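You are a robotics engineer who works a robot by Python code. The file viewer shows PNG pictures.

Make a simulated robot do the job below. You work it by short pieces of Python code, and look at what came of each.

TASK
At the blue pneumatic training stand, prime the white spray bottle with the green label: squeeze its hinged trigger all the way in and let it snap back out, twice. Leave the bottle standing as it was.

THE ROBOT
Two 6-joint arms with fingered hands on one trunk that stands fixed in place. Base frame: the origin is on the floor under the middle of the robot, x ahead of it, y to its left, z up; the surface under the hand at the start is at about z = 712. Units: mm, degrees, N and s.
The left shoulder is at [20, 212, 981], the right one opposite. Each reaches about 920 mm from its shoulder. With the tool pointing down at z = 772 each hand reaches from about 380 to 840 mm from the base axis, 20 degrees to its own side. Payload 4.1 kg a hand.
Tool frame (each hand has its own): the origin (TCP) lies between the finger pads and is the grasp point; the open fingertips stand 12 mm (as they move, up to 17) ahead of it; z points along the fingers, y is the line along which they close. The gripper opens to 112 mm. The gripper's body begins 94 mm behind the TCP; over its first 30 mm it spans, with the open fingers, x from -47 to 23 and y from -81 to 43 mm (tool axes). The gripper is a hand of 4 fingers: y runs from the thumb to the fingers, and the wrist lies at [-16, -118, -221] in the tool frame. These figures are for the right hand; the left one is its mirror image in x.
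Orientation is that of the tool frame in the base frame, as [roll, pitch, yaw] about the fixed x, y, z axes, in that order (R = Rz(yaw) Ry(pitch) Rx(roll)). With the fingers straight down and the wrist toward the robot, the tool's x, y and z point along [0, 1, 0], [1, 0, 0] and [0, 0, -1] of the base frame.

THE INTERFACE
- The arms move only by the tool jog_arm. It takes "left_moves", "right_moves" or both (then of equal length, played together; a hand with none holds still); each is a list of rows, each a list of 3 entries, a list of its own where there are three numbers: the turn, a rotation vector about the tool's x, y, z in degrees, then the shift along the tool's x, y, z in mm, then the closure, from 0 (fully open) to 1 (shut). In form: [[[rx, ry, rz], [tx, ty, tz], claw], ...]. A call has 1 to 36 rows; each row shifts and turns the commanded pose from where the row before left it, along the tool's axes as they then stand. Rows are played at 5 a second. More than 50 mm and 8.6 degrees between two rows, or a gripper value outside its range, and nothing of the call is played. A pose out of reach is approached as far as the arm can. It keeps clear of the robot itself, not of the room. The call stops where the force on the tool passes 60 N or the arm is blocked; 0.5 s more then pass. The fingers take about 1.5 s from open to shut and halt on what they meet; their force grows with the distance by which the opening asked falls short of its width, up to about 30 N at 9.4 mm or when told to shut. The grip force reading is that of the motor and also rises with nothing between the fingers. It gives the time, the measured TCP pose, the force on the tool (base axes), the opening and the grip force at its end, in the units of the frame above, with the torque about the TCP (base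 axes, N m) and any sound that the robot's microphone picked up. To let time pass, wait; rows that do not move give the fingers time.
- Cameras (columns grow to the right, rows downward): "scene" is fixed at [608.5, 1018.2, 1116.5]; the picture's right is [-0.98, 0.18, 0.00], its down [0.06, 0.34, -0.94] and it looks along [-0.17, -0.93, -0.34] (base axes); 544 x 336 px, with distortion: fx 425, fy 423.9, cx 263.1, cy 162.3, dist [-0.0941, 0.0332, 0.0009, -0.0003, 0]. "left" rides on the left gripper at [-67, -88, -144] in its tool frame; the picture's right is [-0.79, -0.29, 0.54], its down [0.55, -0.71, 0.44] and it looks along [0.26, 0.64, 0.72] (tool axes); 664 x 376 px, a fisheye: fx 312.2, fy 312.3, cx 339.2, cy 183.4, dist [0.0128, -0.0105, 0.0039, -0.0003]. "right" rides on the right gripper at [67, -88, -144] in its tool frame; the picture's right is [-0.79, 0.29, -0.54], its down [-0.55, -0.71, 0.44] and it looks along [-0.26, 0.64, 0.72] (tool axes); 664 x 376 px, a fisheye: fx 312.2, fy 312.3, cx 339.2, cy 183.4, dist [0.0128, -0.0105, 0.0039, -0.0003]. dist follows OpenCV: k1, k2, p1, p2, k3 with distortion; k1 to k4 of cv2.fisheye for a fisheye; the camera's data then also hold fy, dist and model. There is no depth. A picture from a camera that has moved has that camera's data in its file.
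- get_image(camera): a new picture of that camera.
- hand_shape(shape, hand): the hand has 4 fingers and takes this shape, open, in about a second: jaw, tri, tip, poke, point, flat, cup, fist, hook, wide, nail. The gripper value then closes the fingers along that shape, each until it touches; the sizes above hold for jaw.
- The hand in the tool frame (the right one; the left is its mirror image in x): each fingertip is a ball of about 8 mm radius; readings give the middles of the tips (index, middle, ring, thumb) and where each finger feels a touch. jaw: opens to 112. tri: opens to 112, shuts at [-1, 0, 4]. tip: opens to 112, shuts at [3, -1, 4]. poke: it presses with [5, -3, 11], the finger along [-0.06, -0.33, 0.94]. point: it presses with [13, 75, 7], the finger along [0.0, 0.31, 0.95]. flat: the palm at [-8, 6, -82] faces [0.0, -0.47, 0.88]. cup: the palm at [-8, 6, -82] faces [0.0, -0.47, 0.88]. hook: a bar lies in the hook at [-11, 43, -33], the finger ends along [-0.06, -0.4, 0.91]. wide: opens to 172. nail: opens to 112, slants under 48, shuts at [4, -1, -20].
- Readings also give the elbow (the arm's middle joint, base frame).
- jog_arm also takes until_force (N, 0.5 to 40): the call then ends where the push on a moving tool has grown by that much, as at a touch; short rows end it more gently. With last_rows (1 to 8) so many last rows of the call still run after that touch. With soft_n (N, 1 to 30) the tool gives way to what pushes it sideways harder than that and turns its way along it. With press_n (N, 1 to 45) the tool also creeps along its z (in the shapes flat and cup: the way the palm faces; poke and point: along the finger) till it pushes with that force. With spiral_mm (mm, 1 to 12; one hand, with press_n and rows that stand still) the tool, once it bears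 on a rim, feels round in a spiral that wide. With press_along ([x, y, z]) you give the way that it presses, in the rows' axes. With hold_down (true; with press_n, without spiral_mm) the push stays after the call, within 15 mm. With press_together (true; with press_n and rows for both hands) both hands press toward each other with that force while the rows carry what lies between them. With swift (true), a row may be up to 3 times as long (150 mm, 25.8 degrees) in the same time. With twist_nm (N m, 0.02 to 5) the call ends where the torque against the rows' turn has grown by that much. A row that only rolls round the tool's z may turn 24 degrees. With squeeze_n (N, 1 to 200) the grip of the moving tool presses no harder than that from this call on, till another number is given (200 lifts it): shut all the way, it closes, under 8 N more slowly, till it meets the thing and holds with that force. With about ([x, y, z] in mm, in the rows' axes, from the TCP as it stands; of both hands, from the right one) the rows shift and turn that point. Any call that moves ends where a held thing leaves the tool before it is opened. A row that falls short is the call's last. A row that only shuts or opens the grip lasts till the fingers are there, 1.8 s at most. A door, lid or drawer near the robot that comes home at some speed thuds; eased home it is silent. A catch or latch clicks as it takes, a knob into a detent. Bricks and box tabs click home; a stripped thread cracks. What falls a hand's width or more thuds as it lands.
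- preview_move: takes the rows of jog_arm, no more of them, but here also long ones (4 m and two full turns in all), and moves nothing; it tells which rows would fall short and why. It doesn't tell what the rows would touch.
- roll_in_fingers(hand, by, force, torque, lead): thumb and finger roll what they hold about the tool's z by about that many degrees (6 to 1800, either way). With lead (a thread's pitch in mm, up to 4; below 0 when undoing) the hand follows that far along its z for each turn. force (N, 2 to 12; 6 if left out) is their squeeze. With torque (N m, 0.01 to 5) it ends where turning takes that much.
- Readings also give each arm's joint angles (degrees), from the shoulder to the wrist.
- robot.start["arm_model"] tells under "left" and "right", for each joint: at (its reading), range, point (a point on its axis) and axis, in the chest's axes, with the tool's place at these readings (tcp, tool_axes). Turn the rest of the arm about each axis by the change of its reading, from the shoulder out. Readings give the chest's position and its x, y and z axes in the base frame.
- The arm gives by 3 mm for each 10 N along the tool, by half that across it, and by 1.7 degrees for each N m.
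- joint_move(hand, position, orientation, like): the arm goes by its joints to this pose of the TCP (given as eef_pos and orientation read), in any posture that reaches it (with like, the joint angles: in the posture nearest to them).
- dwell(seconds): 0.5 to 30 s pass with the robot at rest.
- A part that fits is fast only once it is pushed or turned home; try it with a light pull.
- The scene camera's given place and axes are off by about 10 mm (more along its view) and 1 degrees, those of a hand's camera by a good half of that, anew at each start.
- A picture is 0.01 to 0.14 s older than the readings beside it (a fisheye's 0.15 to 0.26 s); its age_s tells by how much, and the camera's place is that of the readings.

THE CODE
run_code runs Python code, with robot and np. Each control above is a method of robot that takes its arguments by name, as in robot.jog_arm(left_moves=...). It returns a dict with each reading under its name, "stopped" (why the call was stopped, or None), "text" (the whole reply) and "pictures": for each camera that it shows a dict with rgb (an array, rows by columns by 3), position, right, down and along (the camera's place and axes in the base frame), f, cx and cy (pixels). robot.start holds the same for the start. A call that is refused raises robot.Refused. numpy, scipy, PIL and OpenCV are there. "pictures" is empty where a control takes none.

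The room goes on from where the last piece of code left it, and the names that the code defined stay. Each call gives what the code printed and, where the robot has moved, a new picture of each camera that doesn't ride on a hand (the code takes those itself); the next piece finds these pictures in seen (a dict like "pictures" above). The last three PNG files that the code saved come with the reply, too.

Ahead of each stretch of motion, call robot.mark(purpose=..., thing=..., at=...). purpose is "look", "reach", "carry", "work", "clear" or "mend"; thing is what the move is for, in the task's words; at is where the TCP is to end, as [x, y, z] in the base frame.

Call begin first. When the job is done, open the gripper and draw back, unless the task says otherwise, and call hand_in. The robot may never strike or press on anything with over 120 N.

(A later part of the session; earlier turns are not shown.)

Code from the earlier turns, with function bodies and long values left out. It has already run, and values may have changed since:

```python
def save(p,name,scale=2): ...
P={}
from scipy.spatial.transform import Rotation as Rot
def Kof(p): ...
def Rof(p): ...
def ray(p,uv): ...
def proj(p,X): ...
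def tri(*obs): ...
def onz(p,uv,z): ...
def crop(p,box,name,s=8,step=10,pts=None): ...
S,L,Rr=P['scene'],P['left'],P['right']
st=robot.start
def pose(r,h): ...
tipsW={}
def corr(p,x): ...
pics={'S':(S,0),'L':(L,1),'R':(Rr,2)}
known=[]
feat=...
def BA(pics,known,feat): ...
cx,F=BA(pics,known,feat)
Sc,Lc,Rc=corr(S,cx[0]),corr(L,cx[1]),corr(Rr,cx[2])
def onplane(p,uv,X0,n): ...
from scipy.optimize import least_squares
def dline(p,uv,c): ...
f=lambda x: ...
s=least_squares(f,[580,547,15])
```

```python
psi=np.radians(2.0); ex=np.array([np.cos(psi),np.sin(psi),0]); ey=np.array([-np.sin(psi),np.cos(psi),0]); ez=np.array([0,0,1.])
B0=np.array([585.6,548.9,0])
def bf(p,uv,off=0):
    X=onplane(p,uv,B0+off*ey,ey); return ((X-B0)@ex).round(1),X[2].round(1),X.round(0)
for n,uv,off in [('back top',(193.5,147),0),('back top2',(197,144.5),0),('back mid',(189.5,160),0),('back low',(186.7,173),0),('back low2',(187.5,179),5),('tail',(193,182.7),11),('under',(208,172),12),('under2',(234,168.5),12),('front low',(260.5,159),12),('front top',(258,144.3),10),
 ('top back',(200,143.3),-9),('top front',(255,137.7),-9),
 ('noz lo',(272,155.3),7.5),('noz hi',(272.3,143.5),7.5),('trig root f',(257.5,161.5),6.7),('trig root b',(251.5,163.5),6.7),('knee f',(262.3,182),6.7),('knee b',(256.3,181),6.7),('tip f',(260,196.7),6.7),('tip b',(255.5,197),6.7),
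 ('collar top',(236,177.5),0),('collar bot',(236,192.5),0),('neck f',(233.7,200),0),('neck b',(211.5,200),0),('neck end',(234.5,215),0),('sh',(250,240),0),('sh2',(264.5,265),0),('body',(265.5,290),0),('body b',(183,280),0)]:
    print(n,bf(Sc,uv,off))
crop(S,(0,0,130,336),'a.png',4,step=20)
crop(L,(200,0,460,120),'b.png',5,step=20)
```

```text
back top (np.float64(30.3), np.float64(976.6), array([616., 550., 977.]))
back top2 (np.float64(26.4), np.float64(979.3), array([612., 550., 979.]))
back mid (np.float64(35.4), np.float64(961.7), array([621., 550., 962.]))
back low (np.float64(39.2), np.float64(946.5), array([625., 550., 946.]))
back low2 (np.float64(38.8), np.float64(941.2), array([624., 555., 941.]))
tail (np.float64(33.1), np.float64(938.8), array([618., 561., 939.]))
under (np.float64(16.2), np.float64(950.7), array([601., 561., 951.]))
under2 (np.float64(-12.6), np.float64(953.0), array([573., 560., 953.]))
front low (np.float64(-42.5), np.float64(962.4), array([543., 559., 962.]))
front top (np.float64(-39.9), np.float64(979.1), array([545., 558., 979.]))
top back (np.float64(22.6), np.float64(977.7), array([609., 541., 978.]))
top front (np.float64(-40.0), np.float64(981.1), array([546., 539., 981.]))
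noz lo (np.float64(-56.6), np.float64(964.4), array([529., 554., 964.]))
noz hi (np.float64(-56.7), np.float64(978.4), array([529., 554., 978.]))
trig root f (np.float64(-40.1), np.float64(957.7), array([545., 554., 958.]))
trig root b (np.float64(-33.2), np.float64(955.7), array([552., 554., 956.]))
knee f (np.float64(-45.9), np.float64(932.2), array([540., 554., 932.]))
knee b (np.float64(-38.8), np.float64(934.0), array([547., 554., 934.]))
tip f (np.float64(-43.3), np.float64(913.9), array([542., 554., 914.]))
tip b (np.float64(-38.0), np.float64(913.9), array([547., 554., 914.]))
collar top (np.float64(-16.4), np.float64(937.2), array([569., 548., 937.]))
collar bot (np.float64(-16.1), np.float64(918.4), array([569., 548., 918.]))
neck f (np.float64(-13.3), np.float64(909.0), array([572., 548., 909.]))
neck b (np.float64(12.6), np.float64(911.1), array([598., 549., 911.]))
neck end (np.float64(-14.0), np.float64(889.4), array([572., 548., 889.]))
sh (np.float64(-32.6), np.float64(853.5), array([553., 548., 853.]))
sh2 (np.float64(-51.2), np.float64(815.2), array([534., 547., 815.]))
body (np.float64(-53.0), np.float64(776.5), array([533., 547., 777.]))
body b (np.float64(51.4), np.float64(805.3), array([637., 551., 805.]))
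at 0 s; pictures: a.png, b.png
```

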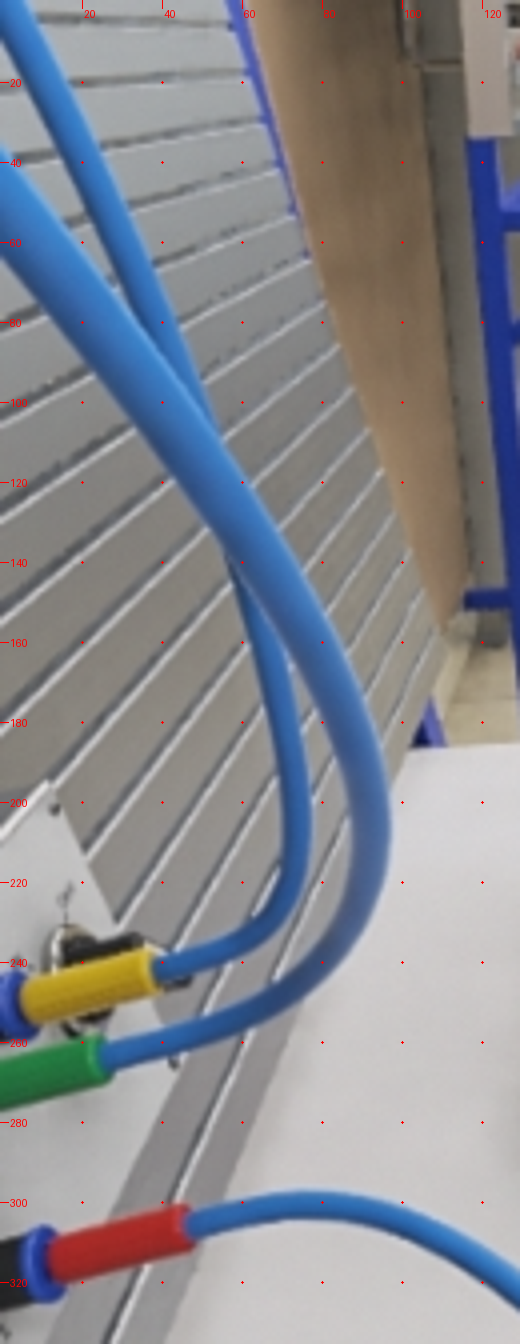

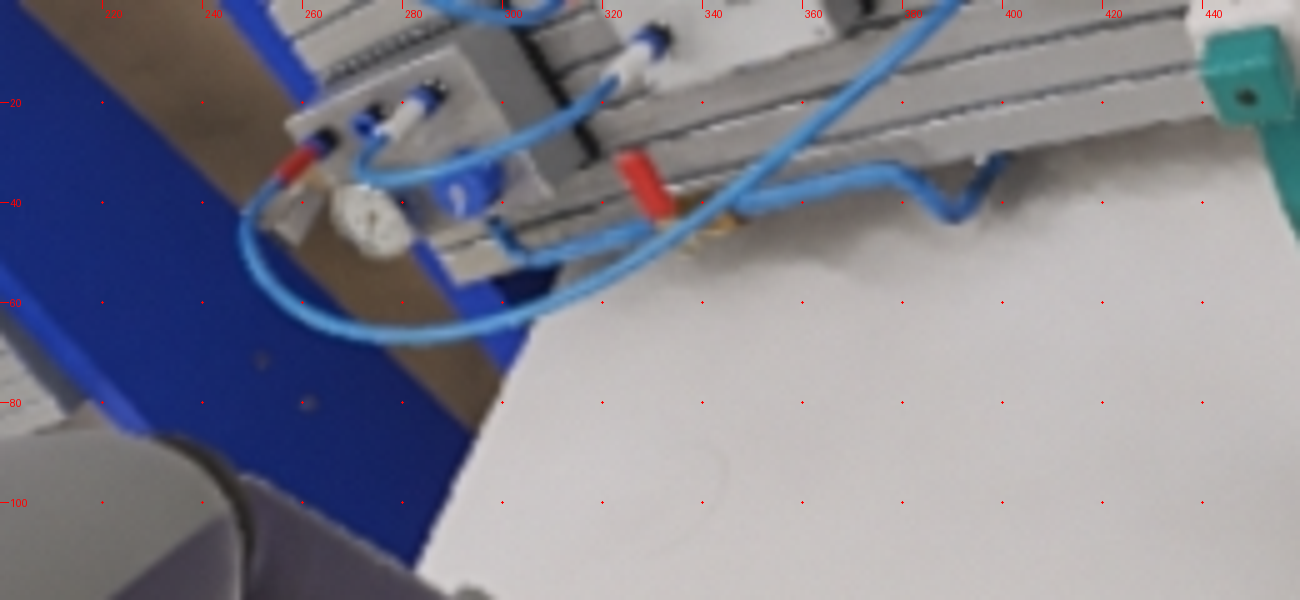

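```python
AM=st['arm_model']; CH=np.array(st['chest position'])
def fk(h,q):
    m=AM[h]; T=np.eye(4); pts=[]
    for i in range(7):
        a=np.array(m['axis'][i]);p=np.array(m['point'][i])
        pts.append((T@np.r_[p,1])[:3]+CH)
        if np.linalg.norm(a)<.5: continue
        R=Rot.from_rotvec(a/np.linalg.norm(a)*np.radians(q[i]-m['at'][i])).as_matrix()
        M=np.eye(4);M[:3,:3]=R;M[:3,3]=p-R@p;T=T@M
    return (T@np.r_[m['tcp'],1])[:3]+CH, T[:3,:3]@np.array(m['tool_axes']).T, np.array(pts)
def ik(h,t,R,q0):
    idx=[0,1,3,4,5,6]
    def f(x):
        q=np.zeros(7);q[idx]=x;a,b,_=fk(h,q)
        return np.r_[a-t,200*Rot.from_matrix(b.T@R).as_rotvec()]
    s=least_squares(f,np.array(q0)[idx]);q=np.zeros(7);q[idx]=s.x;return q,s.cost
def toolR(theta,alpha=90):
    th=np.radians(theta); y=ex*np.cos(th)+ez*np.sin(th); z=ey.copy(); x=np.cross(y,z)
    R=np.array([x,y,z]).T
    return R@Rot.from_rotvec([0,-np.radians(90-alpha),0]).as_matrix()
def W(u,v,z): return B0+u*ex+v*ey+z*ez
from scipy.spatial.transform import Slerp
t0,R0=pose(st,'left')
for al in [90,80,70]:
    Rg=toolR(18,al); tg=W(-4,-5,938); tp=tg-50*Rg[:,2]
    print('alpha',al,Rg[:,2].round(2),'turn',np.degrees(Rot.from_matrix(R0.T@Rg).magnitude()))
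    q=np.array(st['left_joint angles']); sl=Slerp([0,1],Rot.from_matrix([R0,Rg]))
    c=np.array([400,470,1010.])
    for s_ in np.linspace(0,1,9):
        t=(1-s_)**2*t0+2*s_*(1-s_)*c+s_**2*tp
        q,e=ik('left',t,sl(s_).as_matrix(),q); pts=fk('left',q)[2]
        print(t.round(0),q.round(0),round(e,2),'elb',pts[3].round(0),'wr',pts[5].round(0))
    q,e=ik('left',tg,Rg,q);print(q.round(0),e)
```

```text
alpha 90 [-0.03  1.    0.  ] turn 92.32629237770509
[ 297.  563. 1009.] [ 36. -12.   0. 126. -48.  22.  40.] 0.0 elb [ -12.  317. 1338.] wr [ 199.  494. 1230.]
[ 324.  541. 1008.] [ 32. -12.   0. 135. -91.  25.  78.] 0.0 elb [ -14.  320. 1338.] wr [ 233.  435. 1217.]
[ 353.  524. 1005.] [  24.   -8.    0.  139. -109.   39.   93.] 0.0 elb [   9.  335. 1334.] wr [ 267.  383. 1194.]
[385. 510. 999.] [  17.   -0.    0.  141. -117.   54.   99.] 0.0 elb [  54.  349. 1327.] wr [ 301.  338. 1163.]
[420. 499. 992.] [  13.    9.    0.  140. -122.   68.  101.] 0.0 elb [ 114.  355. 1314.] wr [ 335.  303. 1123.]
[457. 492. 982.] [  11.   20.    0.  138. -126.   80.  101.] 0.0 elb [ 177.  356. 1289.] wr [ 369.  277. 1078.]
[497. 489. 969.] [  11.   30.    0.  132. -131.   91.   97.] 0.0 elb [ 235.  355. 1252.] wr [ 403.  263. 1027.]
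[539. 490. 955.] [  13.   40.    0.  124. -138.   99.   91.] 0.0 elb [ 283.  357. 1204.] wr [438. 260. 973.]
[584. 494. 938.] [  16.   50.    0.  113. -147.  104.   82.] 0.0 elb [ 318.  364. 1148.] wr [474. 268. 917.]
[  22.   49.    0.  110. -153.   99.   82.] 7.863556514197757e-27
alpha 80 [ 0.02  0.99 -0.17] turn 83.9184127057434
[ 297.  563. 1009.] [ 36. -12.   0. 126. -48.  22.  40.] 0.0 elb [ -12.  317. 1338.] wr [ 199.  494. 1230.]
[ 324.  541. 1008.] [ 32. -12.   0. 135. -88.  24.  75.] 0.0 elb [ -14.  319. 1338.] wr [ 230.  440. 1218.]
[ 353.  524. 1005.] [  26.   -8.    0.  138. -108.   34.   91.] 0.0 elb [   4.  332. 1335.] wr [ 261.  392. 1199.]
[ 385.  510. 1001.] [  19.   -2.    0.  140. -117.   48.   98.] 0.0 elb [  41.  346. 1329.] wr [ 293.  350. 1172.]
[419. 499. 994.] [  15.    6.    0.  140. -123.   60.  101.] 0.0 elb [  93.  355. 1319.] wr [ 325.  317. 1139.]
[456. 493. 985.] [  12.   15.    0.  138. -128.   71.  101.] 0.0 elb [ 149.  358. 1300.] wr [ 357.  292. 1100.]
[495. 490. 974.] [  12.   25.    0.  133. -133.   81.   98.] 0.0 elb [ 204.  359. 1271.] wr [ 390.  277. 1057.]
[537. 490. 961.] [  13.   34.    0.  127. -139.   89.   94.] 0.0 elb [ 253.  361. 1233.] wr [ 424.  271. 1011.]
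[581. 494. 946.] [  15.   43.    0.  118. -146.   94.   87.] 0.0 elb [ 292.  366. 1187.] wr [459. 275. 962.]
[  22.   43.    0.  114. -152.   89.   87.] 2.008767118616808e-26
alpha 70 [ 0.07  0.94 -0.33] turn 75.82027089873006
[ 297.  563. 1009.] [ 36. -12.   0. 126. -48.  22.  40.] 0.0 elb [ -12.  317. 1338.] wr [ 199.  494. 1230.]
[ 324.  541. 1008.] [ 32. -12.   0. 134. -86.  22.  73.] 0.0 elb [ -14.  318. 1338.] wr [ 227.  445. 1220.]
[ 353.  524. 1006.] [  27.   -9.    0.  138. -107.   30.   90.] 0.0 elb [  -0.  330. 1335.] wr [ 256.  401. 1203.]
[ 385.  510. 1002.] [  22.   -4.    0.  139. -117.   41.   97.] 0.0 elb [  31.  343. 1331.] wr [ 286.  363. 1180.]
[419. 500. 996.] [  17.    3.    0.  139. -124.   52.  100.] 0.0 elb [  74.  354. 1323.] wr [ 316.  333. 1153.]
[455. 493. 988.] [  15.   11.    0.  137. -129.   62.  101.] 0.0 elb [ 123.  360. 1309.] wr [ 346.  310. 1121.]
[494. 491. 979.] [  14.   19.    0.  134. -134.   71.   99.] 0.0 elb [ 173.  363. 1287.] wr [ 378.  294. 1085.]
[535. 492. 967.] [  14.   28.    0.  128. -140.   77.   96.] 0.0 elb [ 220.  366. 1257.] wr [ 411.  288. 1046.]
[578. 497. 954.] [  16.   36.    0.  120. -146.   82.   91.] 0.0 elb [ 261.  370. 1220.] wr [ 445.  289. 1004.]
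[  22.   38.    0.  116. -152.   78.   91.] 6.717178398292979e-26
at 0 s; pictures: none, as the robot has not moved
```

```python
def rows_from(t,R,path):
    rows=[]
    for tn,Rn,c in path:
        rows.append([np.degrees(Rot.from_matrix(R.T@Rn).as_rotvec()).round(3).tolist(),(R.T@(tn-t)).round(3).tolist(),float(c)]); t,R=tn,Rn
    return rows
Rg=toolR(21.5,86); tg=W(-4.3,-5,941.4); tp=tg-50*Rg[:,2]
sl=Slerp([0,1],Rot.from_matrix([R0,Rg])); c1=np.array([380,510,1015.]); c2=np.array([540,470,965.])
N=16; path=[]
q=np.array(st['left_joint angles'])
for i in range(1,N+1):
    a=i/N; s_=0.5*a+0.5*(3*a*a-2*a**3)
    t=(1-s_)**3*t0+3*s_*(1-s_)**2*c1+3*s_*s_*(1-s_)*c2+s_**3*tp
    path.append((t,sl(s_).as_matrix(),0)); q,e=ik('left',t,path[-1][1],q); pts=fk('left',q)[2]
    R=path[-1][1]
    print(t.round(0),q.round(0),'wr',pts[5].round(0),'ring',(t+R@[34,72,10]).round(0),'idx',(t+R@[-12,72,12]).round(0))
rows=rows_from(t0,R0,path)
print(max(np.linalg.norm(r[0]) for r in rows),max(np.linalg.norm(r[1]) for r in rows))
print(robot.preview_move(left_moves=rows+[[[0,0,0],[0,0,50],0]])['text'])
```

```text
[ 306.  557. 1009.] [ 35. -12.   0. 130. -63.  21.  53.] wr [ 210.  478. 1228.] ring [ 336.  631. 1003.] idx [367. 597. 999.]
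[ 319.  550. 1009.] [ 33. -12.   0. 133. -79.  22.  68.] wr [ 225.  457. 1223.] ring [ 350.  624. 1008.] idx [ 381.  590. 1001.]
[ 336.  542. 1008.] [ 31. -10.   0. 135. -94.  26.  81.] wr [ 243.  432. 1215.] ring [ 368.  615. 1012.] idx [ 398.  581. 1002.]
[ 355.  533. 1006.] [  27.   -8.    0.  136. -104.   32.   90.] wr [ 264.  406. 1204.] ring [ 389.  605. 1017.] idx [ 418.  572. 1003.]
[ 378.  524. 1003.] [  22.   -4.    0.  137. -111.   41.   95.] wr [ 288.  379. 1188.] ring [ 413.  593. 1020.] idx [ 441.  562. 1002.]
[403. 515. 999.] [  18.    1.    0.  137. -115.   49.   99.] wr [ 313.  353. 1169.] ring [ 440.  582. 1022.] idx [ 467.  551. 1000.]
[429. 507. 993.] [  15.    7.    0.  136. -119.   58.  101.] wr [ 339.  329. 1146.] ring [ 468.  570. 1023.] idx [494. 541. 997.]
[455. 500. 987.] [  12.   13.    0.  135. -122.   66.  102.] wr [ 364.  307. 1120.] ring [ 496.  558. 1023.] idx [521. 532. 993.]
[480. 494. 980.] [  11.   20.    0.  133. -125.   73.  102.] wr [ 388.  289. 1093.] ring [ 524.  547. 1021.] idx [547. 524. 989.]
[504. 490. 973.] [  10.   26.    0.  130. -127.   80.  101.] wr [ 409.  276. 1064.] ring [ 550.  537. 1019.] idx [572. 517. 984.]
[525. 488. 966.] [  10.   31.    0.  127. -130.   86.   99.] wr [ 427.  267. 1035.] ring [ 573.  528. 1016.] idx [594. 512. 978.]
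[543. 487. 960.] [  11.   36.    0.  124. -134.   91.   97.] wr [ 442.  262. 1008.] ring [ 593.  521. 1013.] idx [613. 509. 973.]
[558. 487. 955.] [  12.   40.    0.  121. -137.   95.   94.] wr [453. 261. 984.] ring [ 609.  516. 1010.] idx [628. 507. 969.]
[569. 489. 950.] [  13.   44.    0.  119. -141.   98.   92.] wr [461. 263. 962.] ring [ 622.  512. 1007.] idx [640. 506. 965.]
[577. 491. 947.] [  15.   46.    0.  117. -144.  100.   89.] wr [465. 266. 944.] ring [ 630.  509. 1004.] idx [648. 507. 961.]
[582. 494. 945.] [  16.   48.    0.  115. -147.  102.   87.] wr [468. 270. 931.] ring [ 636.  508. 1002.] idx [653. 507. 959.]
6.880196944855576 27.960448458492223
every row is in reach
left fingertips at the last pose, as now bent (base frame): [[645.0, 548.0, 953.0], [637.0, 549.0, 975.0], [629.0, 547.0, 997.0], [522.0, 542.0, 918.0]]
at 0 s; pictures: scene
```

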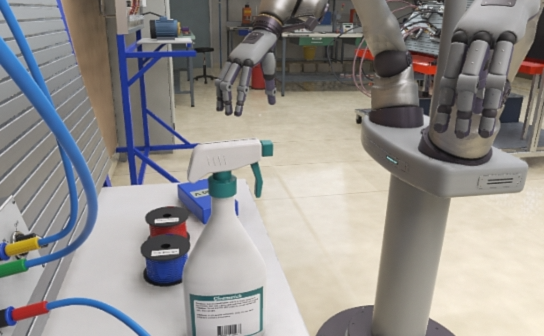

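```python
def dbox(X,lo,hi):
    b=np.c_[(X-B0)@ex,(X-B0)@ey,X[:,2]]
    return np.linalg.norm(np.maximum(0,np.maximum(np.array(lo)-b,b-np.array(hi))),axis=1).min()
handpts=np.array([[-12,63,4],[11,64,4],[34,64,0],[0,-64,2],[-14,70,-40],[36,70,-40],[0,-62,-40],[-14,35,-85],[38,35,-85]],float)
tr,Rrt=pose(st,'right'); rp=tr+(np.r_[handpts,[[0,-30,-110],[0,-60,-150]]]*[-1,1,1])@Rrt.T
c1=np.array([350,495,1015.]); c2=np.array([520,455,985.])
tp=tg-52*Rg[:,2]
N=16; path=[]; q=np.array(st['left_joint angles'])
for i in range(1,N+1):
    a=i/N; s_=0.5*a+0.5*(3*a*a-2*a**3); sr=min(1,0.6*s_+0.4*(1-(1-s_)**2))
    t=(1-s_)**3*t0+3*s_*(1-s_)**2*c1+3*s_*s_*(1-s_)*c2+s_**3*tp; R=sl(sr).as_matrix()
    path.append((t,R,0)); q,e=ik('left',t,R,q); pts=fk('left',q)[2]
    X=t+handpts@R.T; fa=np.linspace(pts[3],pts[5],12)
    print(t.round(0),q.round(0),'wr',pts[5].round(0),'bottle',round(dbox(X,[-57,-16,890],[39,16,982])-9),'right hand (centres)',np.linalg.norm(fa[:,None]-rp[None],axis=2).min().round(0))
rows=rows_from(t0,R0,path)
print(max(np.linalg.norm(r[0]) for r in rows),max(np.linalg.norm(r[1]) for r in rows))
print(robot.preview_move(left_moves=rows+[[[0,0,0],[0,0,52],0]])['text'])
```

```text
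[ 303.  555. 1009.] [ 35. -13.   0. 131. -67.  21.  57.] wr [ 208.  472. 1226.] bottle 165 right hand (centres) 463.0
[ 312.  546. 1010.] [ 34. -13.   0. 135. -88.  22.  74.] wr [ 219.  444. 1220.] bottle 154 right hand (centres) 433.0
[ 325.  536. 1009.] [  31.  -12.    0.  139. -103.   28.   87.] wr [ 234.  414. 1209.] bottle 141 right hand (centres) 398.0
[ 342.  525. 1008.] [  26.  -10.    0.  141. -112.   37.   95.] wr [ 252.  382. 1194.] bottle 124 right hand (centres) 359.0
[ 362.  515. 1006.] [  21.   -6.    0.  143. -118.   48.   99.] wr [ 272.  352. 1176.] bottle 105 right hand (centres) 319.0
[ 385.  504. 1003.] [  16.    0.    0.  143. -121.   58.  102.] wr [ 295.  324. 1153.] bottle 82 right hand (centres) 278.0
[410. 495. 999.] [  13.    7.    0.  143. -124.   68.  103.] wr [ 319.  300. 1128.] bottle 58 right hand (centres) 240.0
[436. 488. 994.] [  11.   14.    0.  141. -126.   76.  103.] wr [ 343.  280. 1101.] bottle 38 right hand (centres) 208.0
[463. 483. 988.] [  10.   20.    0.  138. -128.   83.  102.] wr [ 367.  266. 1073.] bottle 28 right hand (centres) 175.0
[488. 479. 982.] [   9.   27.    0.  135. -130.   89.  101.] wr [ 389.  257. 1046.] bottle 31 right hand (centres) 145.0
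[512. 478. 975.] [  10.   32.    0.  131. -133.   93.   98.] wr [ 410.  252. 1020.] bottle 34 right hand (centres) 124.0
[533. 479. 968.] [  11.   37.    0.  127. -136.   97.   96.] wr [428. 252. 996.] bottle 34 right hand (centres) 113.0
[550. 481. 961.] [  12.   41.    0.  123. -139.   99.   93.] wr [442. 254. 975.] bottle 33 right hand (centres) 105.0
[564. 484. 955.] [  13.   44.    0.  120. -142.  101.   91.] wr [454. 258. 957.] bottle 31 right hand (centres) 100.0
[575. 488. 949.] [  15.   46.    0.  117. -145.  102.   89.] wr [462. 263. 942.] bottle 29 right hand (centres) 97.0
[582. 492. 945.] [  16.   48.    0.  115. -147.  102.   87.] wr [468. 268. 931.] bottle 29 right hand (centres) 96.0
7.484018372505509 27.893706064271917
every row is in reach
left fingertips at the last pose, as now bent (base frame): [[645.0, 548.0, 953.0], [637.0, 549.0, 975.0], [629.0, 547.0, 997.0], [522.0, 543.0, 918.0]]
at 0 s; pictures: scene
```

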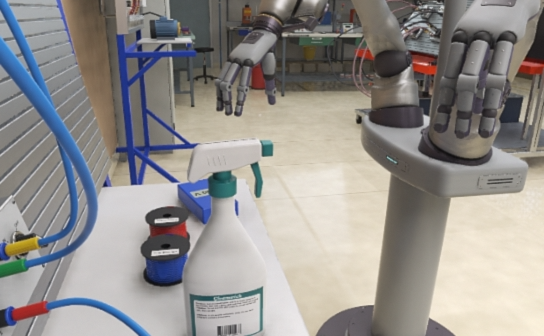

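```python
robot.mark(purpose='reach',thing='trigger and head of the white spray bottle',at=tg.round(0).tolist())
def brief(r):
    print('\n'.join(l for l in r['text'].split('\n') if not l.startswith(('right_','chest'))))
r=robot.hand_shape(shape='tri',hand='left'); brief(r)
ft=np.array(r['left_fingertips'])
if ft[:,2].max()<12 and abs(ft[:,1]).max()<75:
    r=robot.jog_arm(left_moves=rows); brief(r)
    cmd=(path[-1][0],path[-1][1])
    print('cmd',cmd[0].round(1),Rot.from_matrix(cmd[1]).as_euler('xyz',degrees=True).round(1))
    L1=robot.get_image(camera='left')['pictures']['left']; save(L1,'left.png',2)
    S1=robot.get_image(camera='scene')['pictures']['scene']; crop(S1,(130,80,330,250),'a.png',6)
```

```text
clock: 0.9
left_eef_pos: [296.6, 562.8, 1008.8]
left_orientation: [-179.9, 0.0, 133.0]
left_wrist_force: [-0.4, 0.8, -0.1]
left_ft_torque: [-0.01, 0.03, 0.03]
left_grip_width: 111.6
left_grip_force: 0.2
left_shape: tri
left_fingertips: [[-12.4, 63.0, 3.4], [11.2, 63.8, 4.4], [27.4, -17.7, -36.7], [0.5, -64.4, 1.2]]
left_joint angles: [35.6, -11.8, 0.0, 126.4, -48.7, 21.9, 41.2]
left_elbow: [-15.0, 318.9, 1339.6]
clock: 4.6
left_eef_pos: [582.1, 490.8, 944.9]
left_orientation: [99.9, -67.8, 171.5]
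left_wrist_force: [-0.7, 0.8, 0.4]
left_ft_torque: [0.03, 0.01, 0.02]
left_grip_width: 111.6
left_grip_force: 0.1
left_shape: tri
left_fingertips: [[-12.4, 63.0, 3.4], [11.2, 63.8, 4.4], [26.9, -20.7, -44.9], [0.5, -64.4, 1.2]]
left_joint angles: [15.3, 48.3, 0.0, 114.9, -146.5, 102.3, 87.3]
left_elbow: [309.4, 362.1, 1158.0]
left joints allow a turn about the tool's z of: [160.0, -20.0]
cmd [582.  491.9 944.8] [100.  -68.1 171.2]
at 5 s; pictures: scene, left.png, a.png
```

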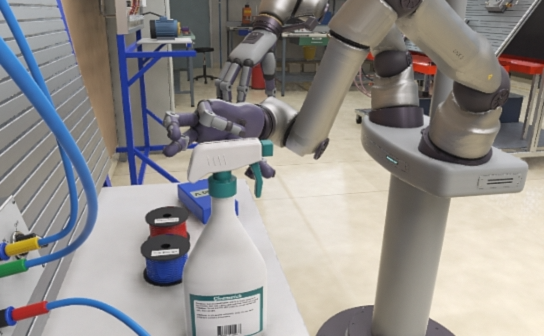

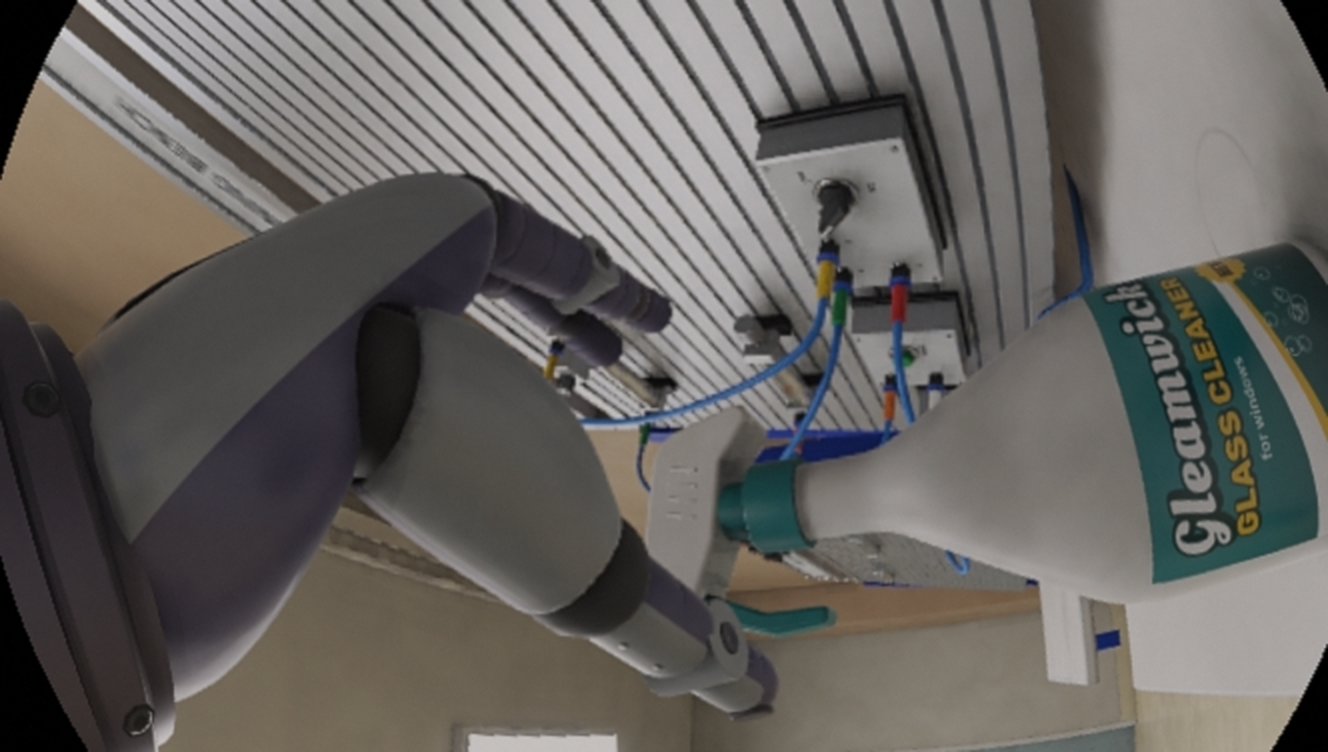

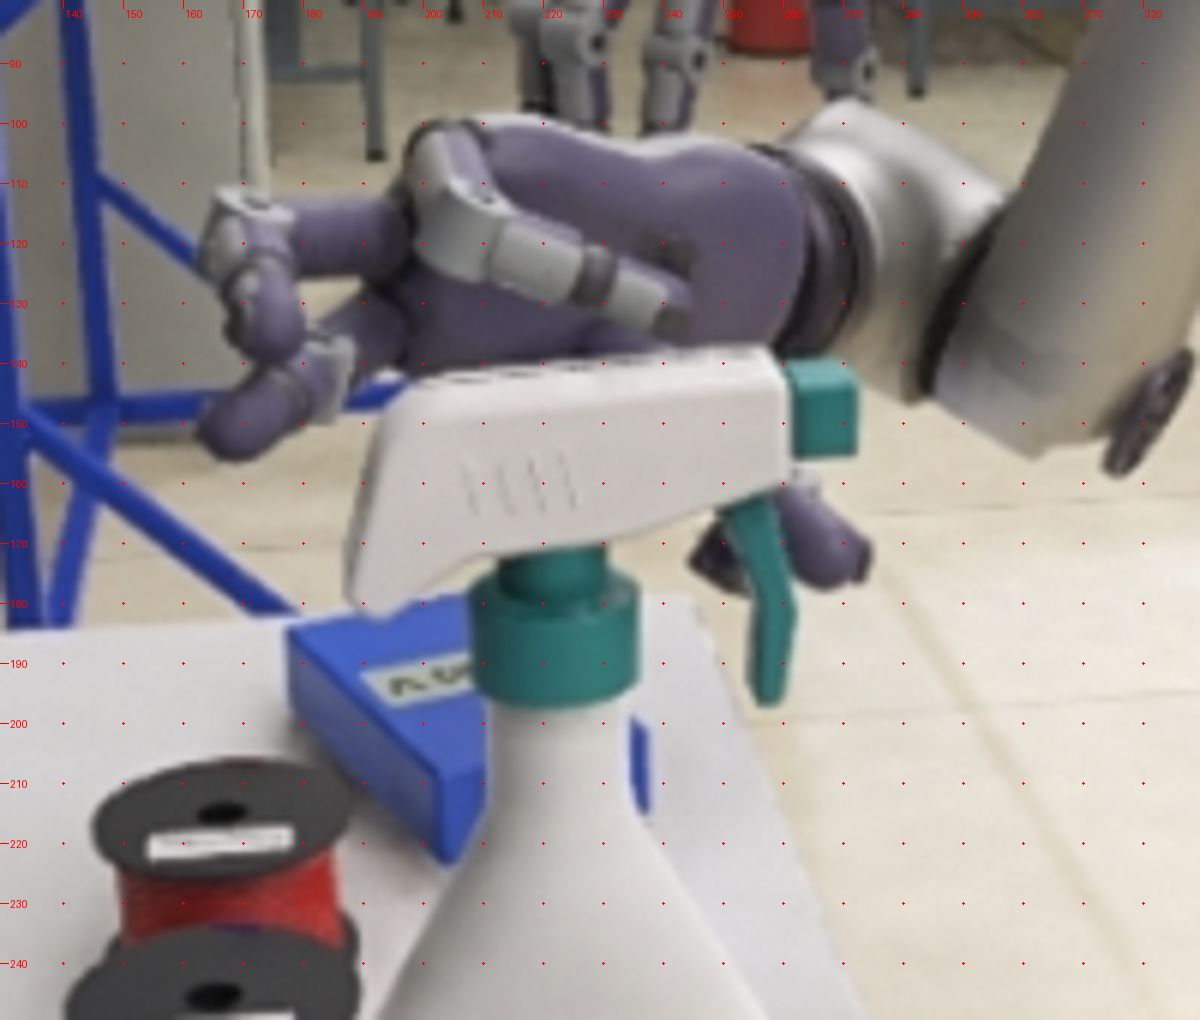

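```python
r1=r
L1c=corr(L1,cx[1])
t1,R1=pose(r1,'left'); tips1=t1+np.array(r1['left_fingertips'])@R1.T
print(tips1.round(1),proj(Sc,tips1).round(1))
model=[W(-43.3,-6.7,914),W(-43.3,6.7,914),W(-38,-6.7,914),W(-38,6.7,914),W(-45.9,-6.7,932),W(39,0,944),W(33,-11,938.5),W(33,11,938.5),W(28,-10,978),W(16,-12,951)]
model+=[W(16.3*np.cos(a),16.3*np.sin(a),z) for a in np.linspace(0,2*np.pi,16,endpoint=False) for z in (918.4,937.2)]
crop(L1,(310,190,440,330),'a.png',8,pts=proj(L1c,model))
crop(L1,(520,110,664,310),'b.png',5,pts=proj(L1c,[F['l1'],F['l2'],F['l3']]))
crop(S1,(150,105,290,205),'c.png',8,pts=proj(Sc,tips1))
```

```text
[[645.1 495.7 956.6]
 [637.  498.1 978.7]
 [553.4 446.8 965. ]
 [522.2 489.8 921.3]] [[169.7 150.2]
 [175.2 133.2]
 [239.5 130.4]
 [267.3 170.5]]
at 5 s; pictures: a.png, b.png, c.png
```

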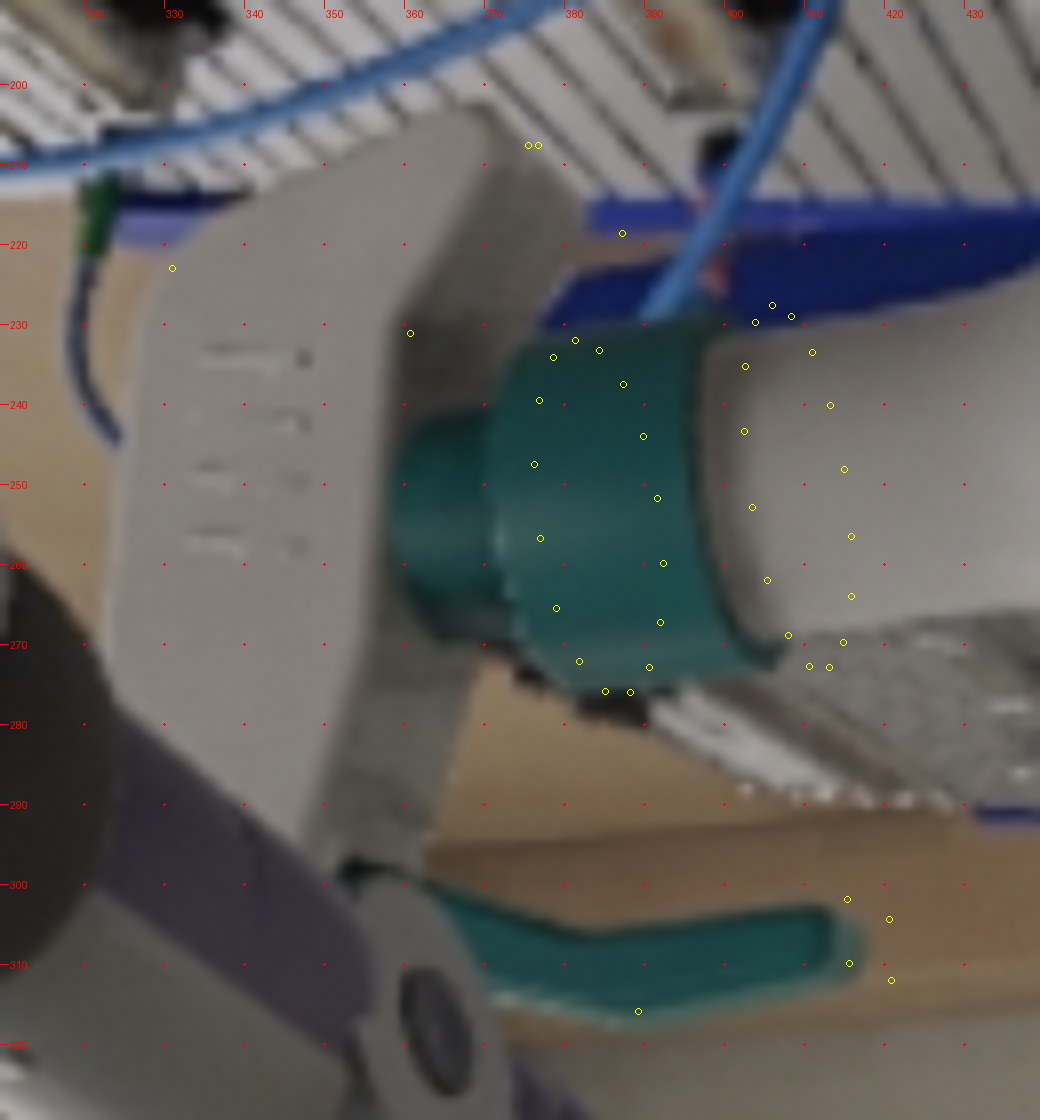

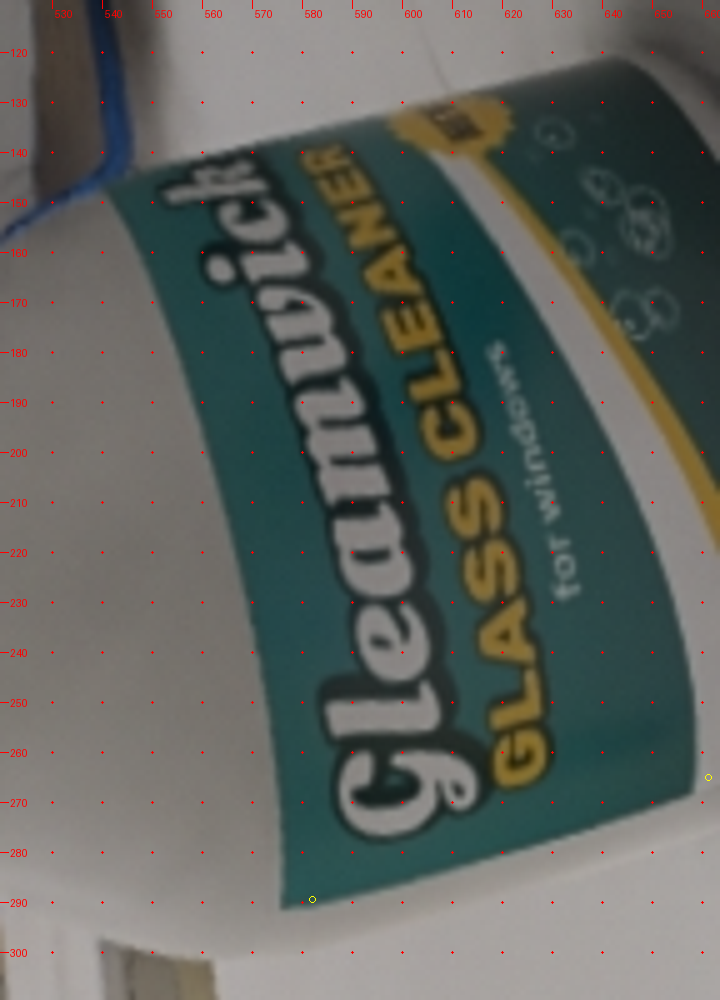

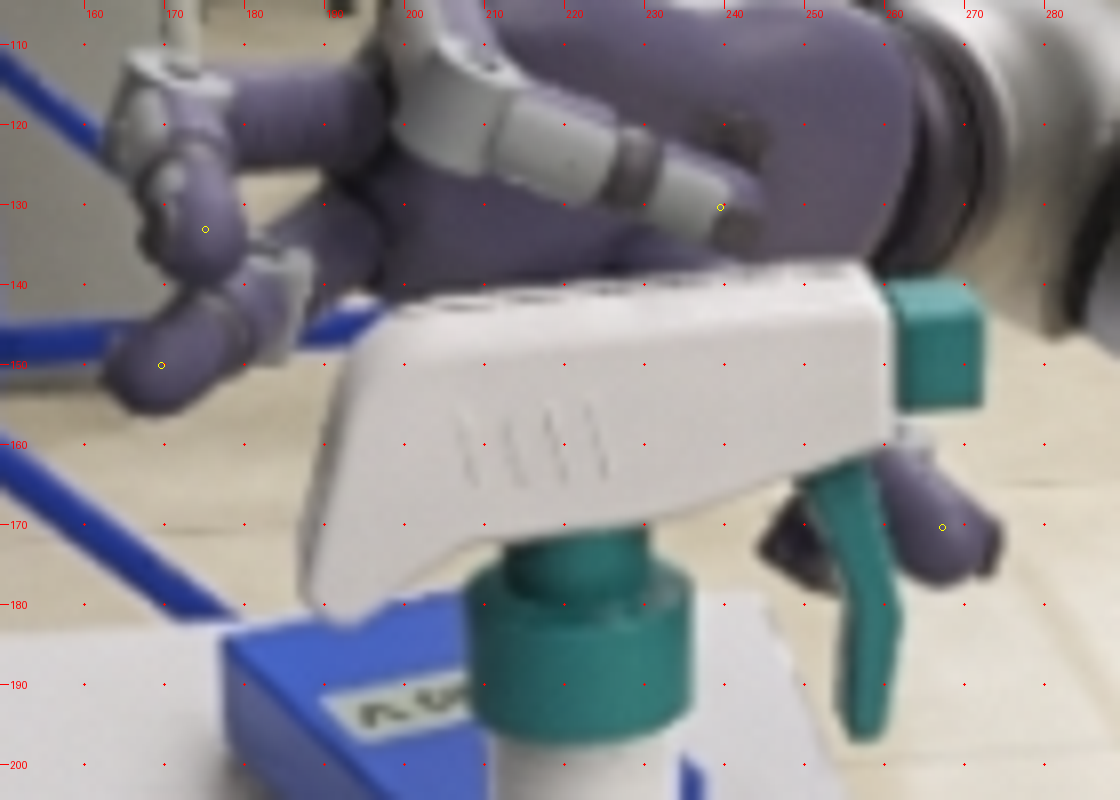

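```python
pics['L1']=(L1,1); pics['S1']=(S1,0)
known2=known+[('S1',X,uv,0.8) for X,uv in zip(tips1[[0,1,3]],[(168.8,150.3),(174.5,133.8),(267,171.3)])]
feat['tip']['L1']=(414.3,311); feat['l1']['L1']=(576,291.3); feat['l2']['L1']=(658,268)
feat['colb']={'S':(222,192.3),'L1':(403.2,250.4)}; feat['colt']={'S':(222,177.7),'L1':(378.7,254)}
cx,F=BA(pics,known2,feat)
Sc,Lc,Rc,L1c=corr(S,cx[0]),corr(L,cx[1]),corr(Rr,cx[2]),corr(L1,cx[1])
f=lambda x:[abs(dline(Sc,(207.7,186),x[:2]))-x[2],abs(dline(Sc,(236.2,186),x[:2]))-x[2],abs(dline(Lc,(478.5,16),x[:2]))-x[2],abs(dline(Lc,(480,23),x[:2]))-x[2],abs(dline(L1c,(388,230.3),x[:2]))-x[2],abs(dline(L1c,(393,275),x[:2]))-x[2]]
s=least_squares(f,[585,548,16]);print(s.x,s.fun)
for z in [811,813]:
    a,b=onz(Sc,(189.3,293.5),z),onz(Sc,(262.3,285.7),z); print(z,a,b,np.degrees(np.arctan2(*(a-b)[1::-1])))
```

```text
cams [[-8.28 -9.24 16.44  0.14 -0.56 -0.68]
 [ 1.98  4.09 -1.52 -0.79  0.07 -0.08]
 [ 2.86  3.    6.18 -0.33  0.51  0.29]] cost 14.634991737749424
[-0.6  0.4  0.  -0.  -0.2  0.2 -0.1 -0.1 -0.1  0.3  0.1  0.1 -0.   0.5
  0.7 -0.3 -0.3 -0.1 -0.2  0.  -0.1 -0.1 -2.  -0.1 -0.5  0.2 -0.8  0.2
 -0.5  0.5  0.6 -0.4  0.2  1.  -0.   0.2 -0.  -0.2]
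nozzle [527.5 545.3 970.5] [0.9 1.  0.8]
tip [541.8 545.5 913.9] [0.7 1.  0.7]
bh [669.  389.  762.8] [1.2 1.4 1.3]
rh [671.7 279.4 763. ] [1.3 1.4 1.4]
l1 [536.9 529.3 813.1] [0.8 1.3 1. ]
l2 [536.7 529.3 757.3] [0.8 1.5 1.5]
l3 [537.9 530.4 725.8] [1.6 1.7 2.6]
c0 [689.3 417.3 764. ] [1.2 1.4 1.3]
c1 [689.5 402.6 764. ] [1.2 1.4 1.3]
c2 [647.6 401.1 763.1] [1.1 1.3 1.3]
c3 [646.8 416.2 763.3] [1.1 1.3 1.3]
c4 [692.7 306.9 763.3] [1.3 1.4 1.4]
c5 [692.7 292.  762.8] [1.3 1.4 1.4]
c6 [649.7 291.6 762.8] [1.3 1.3 1.3]
c7 [649.5 306.1 763.2] [1.2 1.3 1.3]
colb [585.1 546.6 920.4] [1.1 4.2 1.6]
colt [584.4 544.5 938.1] [1.2 4.9 2. ]
[584.93419036 547.46144958  16.23291522] [-0.05723589  0.18874824  0.46306527 -0.51762914  0.09699287 -0.17394134]
811 [628.7 584.1 811. ] [542.7 581.8 811. ] 1.5319638101519988
813 [628.6 586.8 813. ] [543.1 584.5 813. ] 1.5409183560999054
at 5 s; pictures: none, as the robot has not moved
```

```python
B0=np.array([584.9,547.4,0])
tg=W(-4.3,-5,942.3)
robot.mark(purpose='reach',thing='trigger and head of the white spray bottle',at=tg.round(0).tolist())
def go(path,**kw):
    global cmd
    rows=rows_from(cmd[0],cmd[1],path)
    r=robot.jog_arm(left_moves=rows,**kw); cmd=(path[-1][0],path[-1][1]); brief(r); print('stopped:',r['stopped'],'cmd',cmd[0].round(1)); return r
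def tipsB(r):
    t,R=pose(r,'left'); X=t+np.array(r['left_fingertips'])@R.T
    return X,np.c_[(X-B0)@ex,(X-B0)@ey,X[:,2]].round(1)
a=cmd[0].copy()
r=go([(a+(tg-a)*s_,Rg,c) for s_,c in zip([.12,.36,.62,.82,.95,1],[0,0,.03,.06,.1,.1])])
X,b=tipsB(r); print(b)
L2=robot.get_image(camera='left')['pictures']['left']; save(L2,'left.png',2)
S2=robot.get_image(camera='scene')['pictures']['scene']; crop(S2,(150,105,290,215),'a.png',8,pts=proj(Sc,X))
```

```text
clock: 6.3
left_eef_pos: [580.9, 541.5, 940.6]
left_orientation: [99.9, -67.9, 171.4]
left_wrist_force: [-1.2, -0.6, -0.3]
left_ft_torque: [-0.03, 0.03, 0.04]
left_grip_width: 99.8
left_grip_force: 0.0
left_shape: tri
left_fingertips: [[-11.3, 51.9, 6.7], [11.4, 53.5, 5.5], [27.4, -22.8, -51.2], [-0.1, -50.0, 5.6]]
left_touch: [[-9.0, 43.5, -5.3], [10.7, 46.0, 5.3], -, [-2.0, -43.0, -1.3]]
left_joint angles: [21.7, 47.1, 0.0, 112.1, -152.6, 97.8, 87.1]
left_elbow: [297.3, 393.0, 1155.5]
left joints allow a turn about the tool's z of: [150.0, -20.0]
stopped: None cmd [580.8 542.3 942.3]
[[ 4.830e+01  2.000e-01  9.489e+02]
 [ 4.140e+01  6.000e-01  9.706e+02]
 [-3.680e+01 -5.500e+01  9.608e+02]
 [-5.050e+01 -2.000e-01  9.216e+02]]
at 6 s; pictures: scene, left.png, a.png
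```

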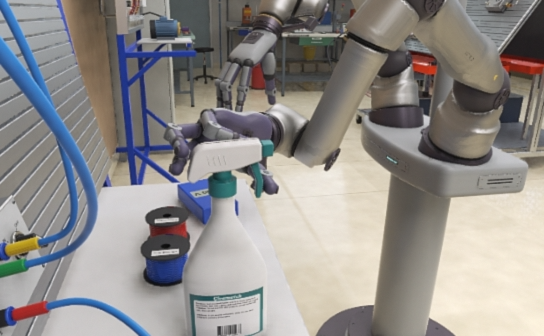

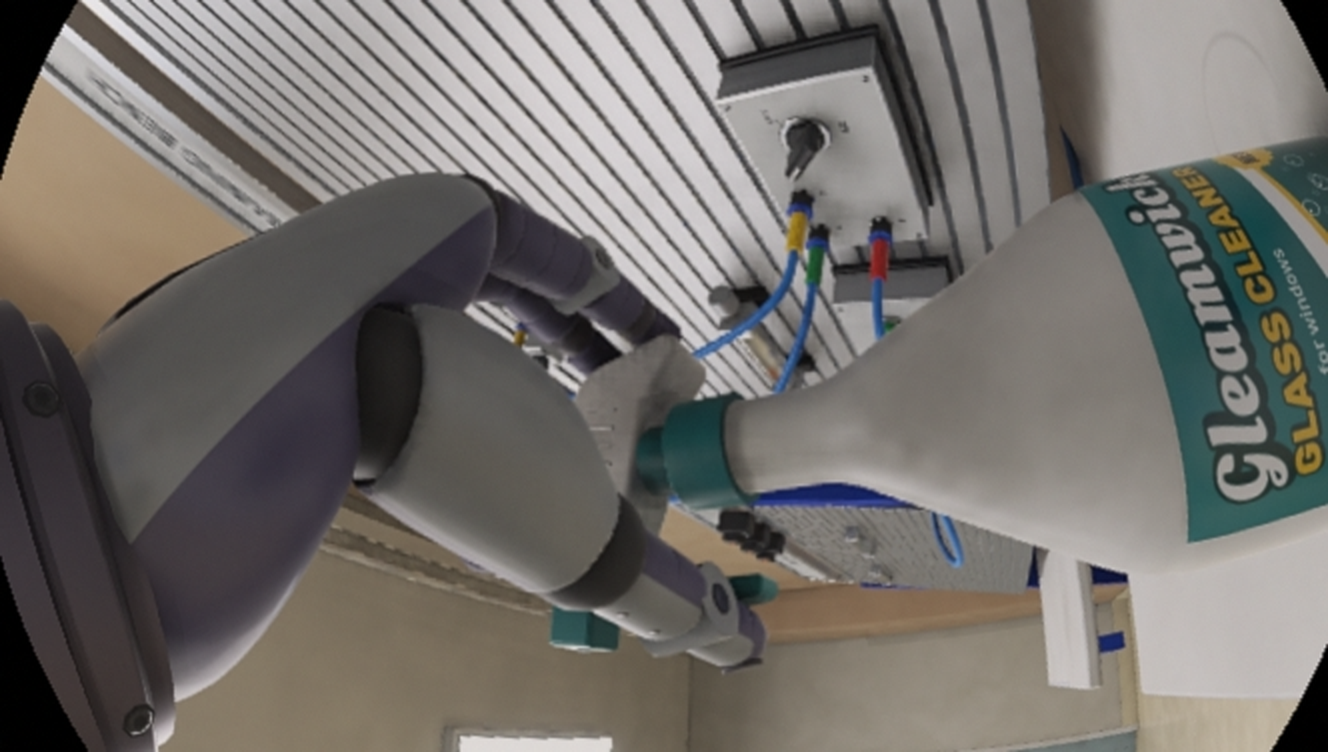

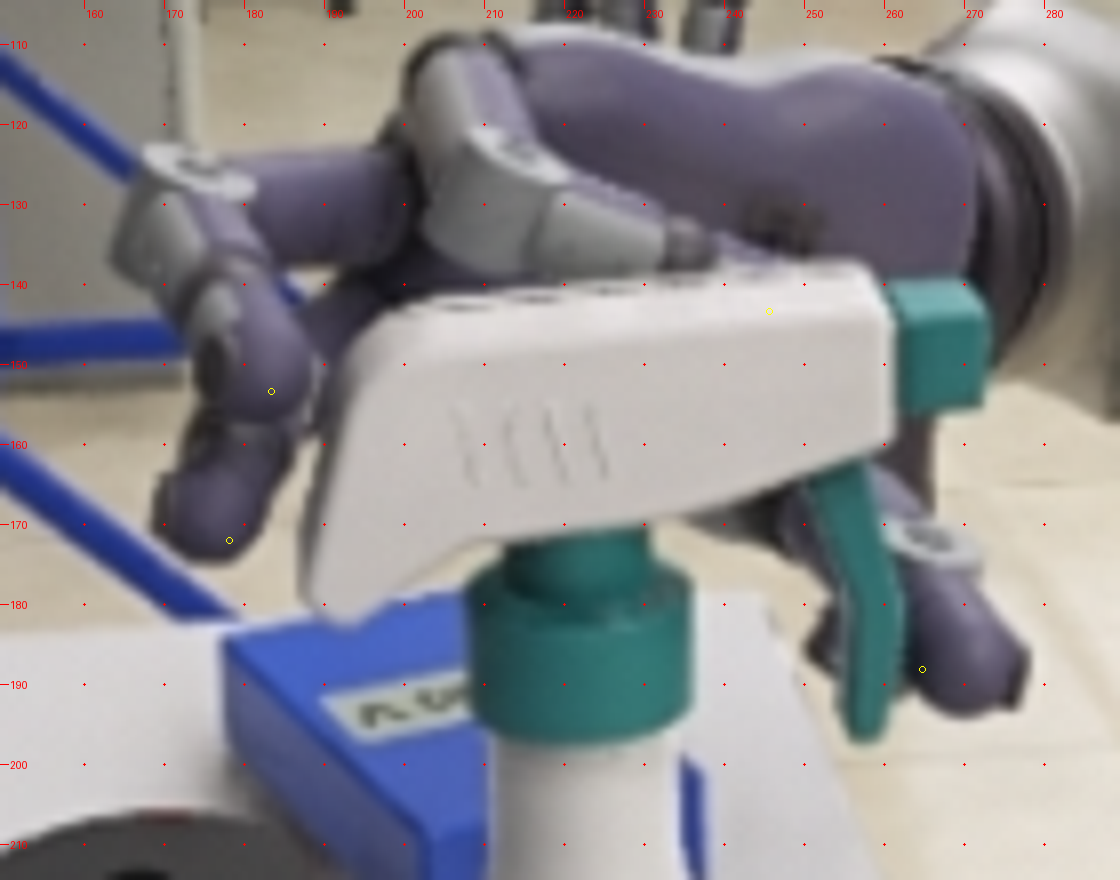

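```python
np.set_printoptions(suppress=True)
g=robot.get_image(camera='scene'); print(g['text']); print(g.keys())
S3=g['pictures']['scene']; crop(S3,(150,105,290,215),'a.png',8,pts=proj(Sc,X))
L3=robot.get_image(camera='left')['pictures']['left']; crop(L3,(260,110,440,350),'b.png',5,pts=proj(corr(L3,cx[1]),X))
print(r['text'])
```

```text
taken
dict_keys(['stopped', 'text', 'taken', 'pictures'])
clock: 6.3
left_eef_pos: [580.9, 541.5, 940.6]
left_orientation: [99.9, -67.9, 171.4]
left_wrist_force: [-1.2, -0.6, -0.3]
left_ft_torque: [-0.03, 0.03, 0.04]
left_grip_width: 99.8
left_grip_force: 0.0
left_shape: tri
left_fingertips: [[-11.3, 51.9, 6.7], [11.4, 53.5, 5.5], [27.4, -22.8, -51.2], [-0.1, -50.0, 5.6]]
left_touch: [[-9.0, 43.5, -5.3], [10.7, 46.0, 5.3], -, [-2.0, -43.0, -1.3]]
left_joint angles: [21.7, 47.1, 0.0, 112.1, -152.6, 97.8, 87.1]
left_elbow: [297.3, 393.0, 1155.5]
right_eef_pos: [491.3, 142.0, 936.1]
right_orientation: [-179.9, 0.0, 133.1]
right_wrist_force: [1.1, -0.6, 0.0]
right_ft_torque: [0.01, -0.01, 0.03]
right_grip_width: 111.5
right_grip_force: 0.1
right_shape: jaw
right_fingertips: [[11.7, 63.2, 4.2], [-10.5, 63.8, 4.5], [-34.7, 64.3, 0.1], [0.0, -63.9, 1.8]]
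right_joint angles: [-42.2, 40.6, 0.0, 104.7, -49.9, 16.1, 40.5]
right_elbow: [217.1, -131.5, 1288.2]
left joints allow a turn about the tool's z of: [150.0, -20.0]
chest position: [0.3, -0.4, 981.2]
chest axes: [[1.0, 0.0001, 0.0], [-0.0001, 1.0, 0.0], [0.0, 0.0, 1.0]]
at 6 s; pictures: a.png, b.png
```

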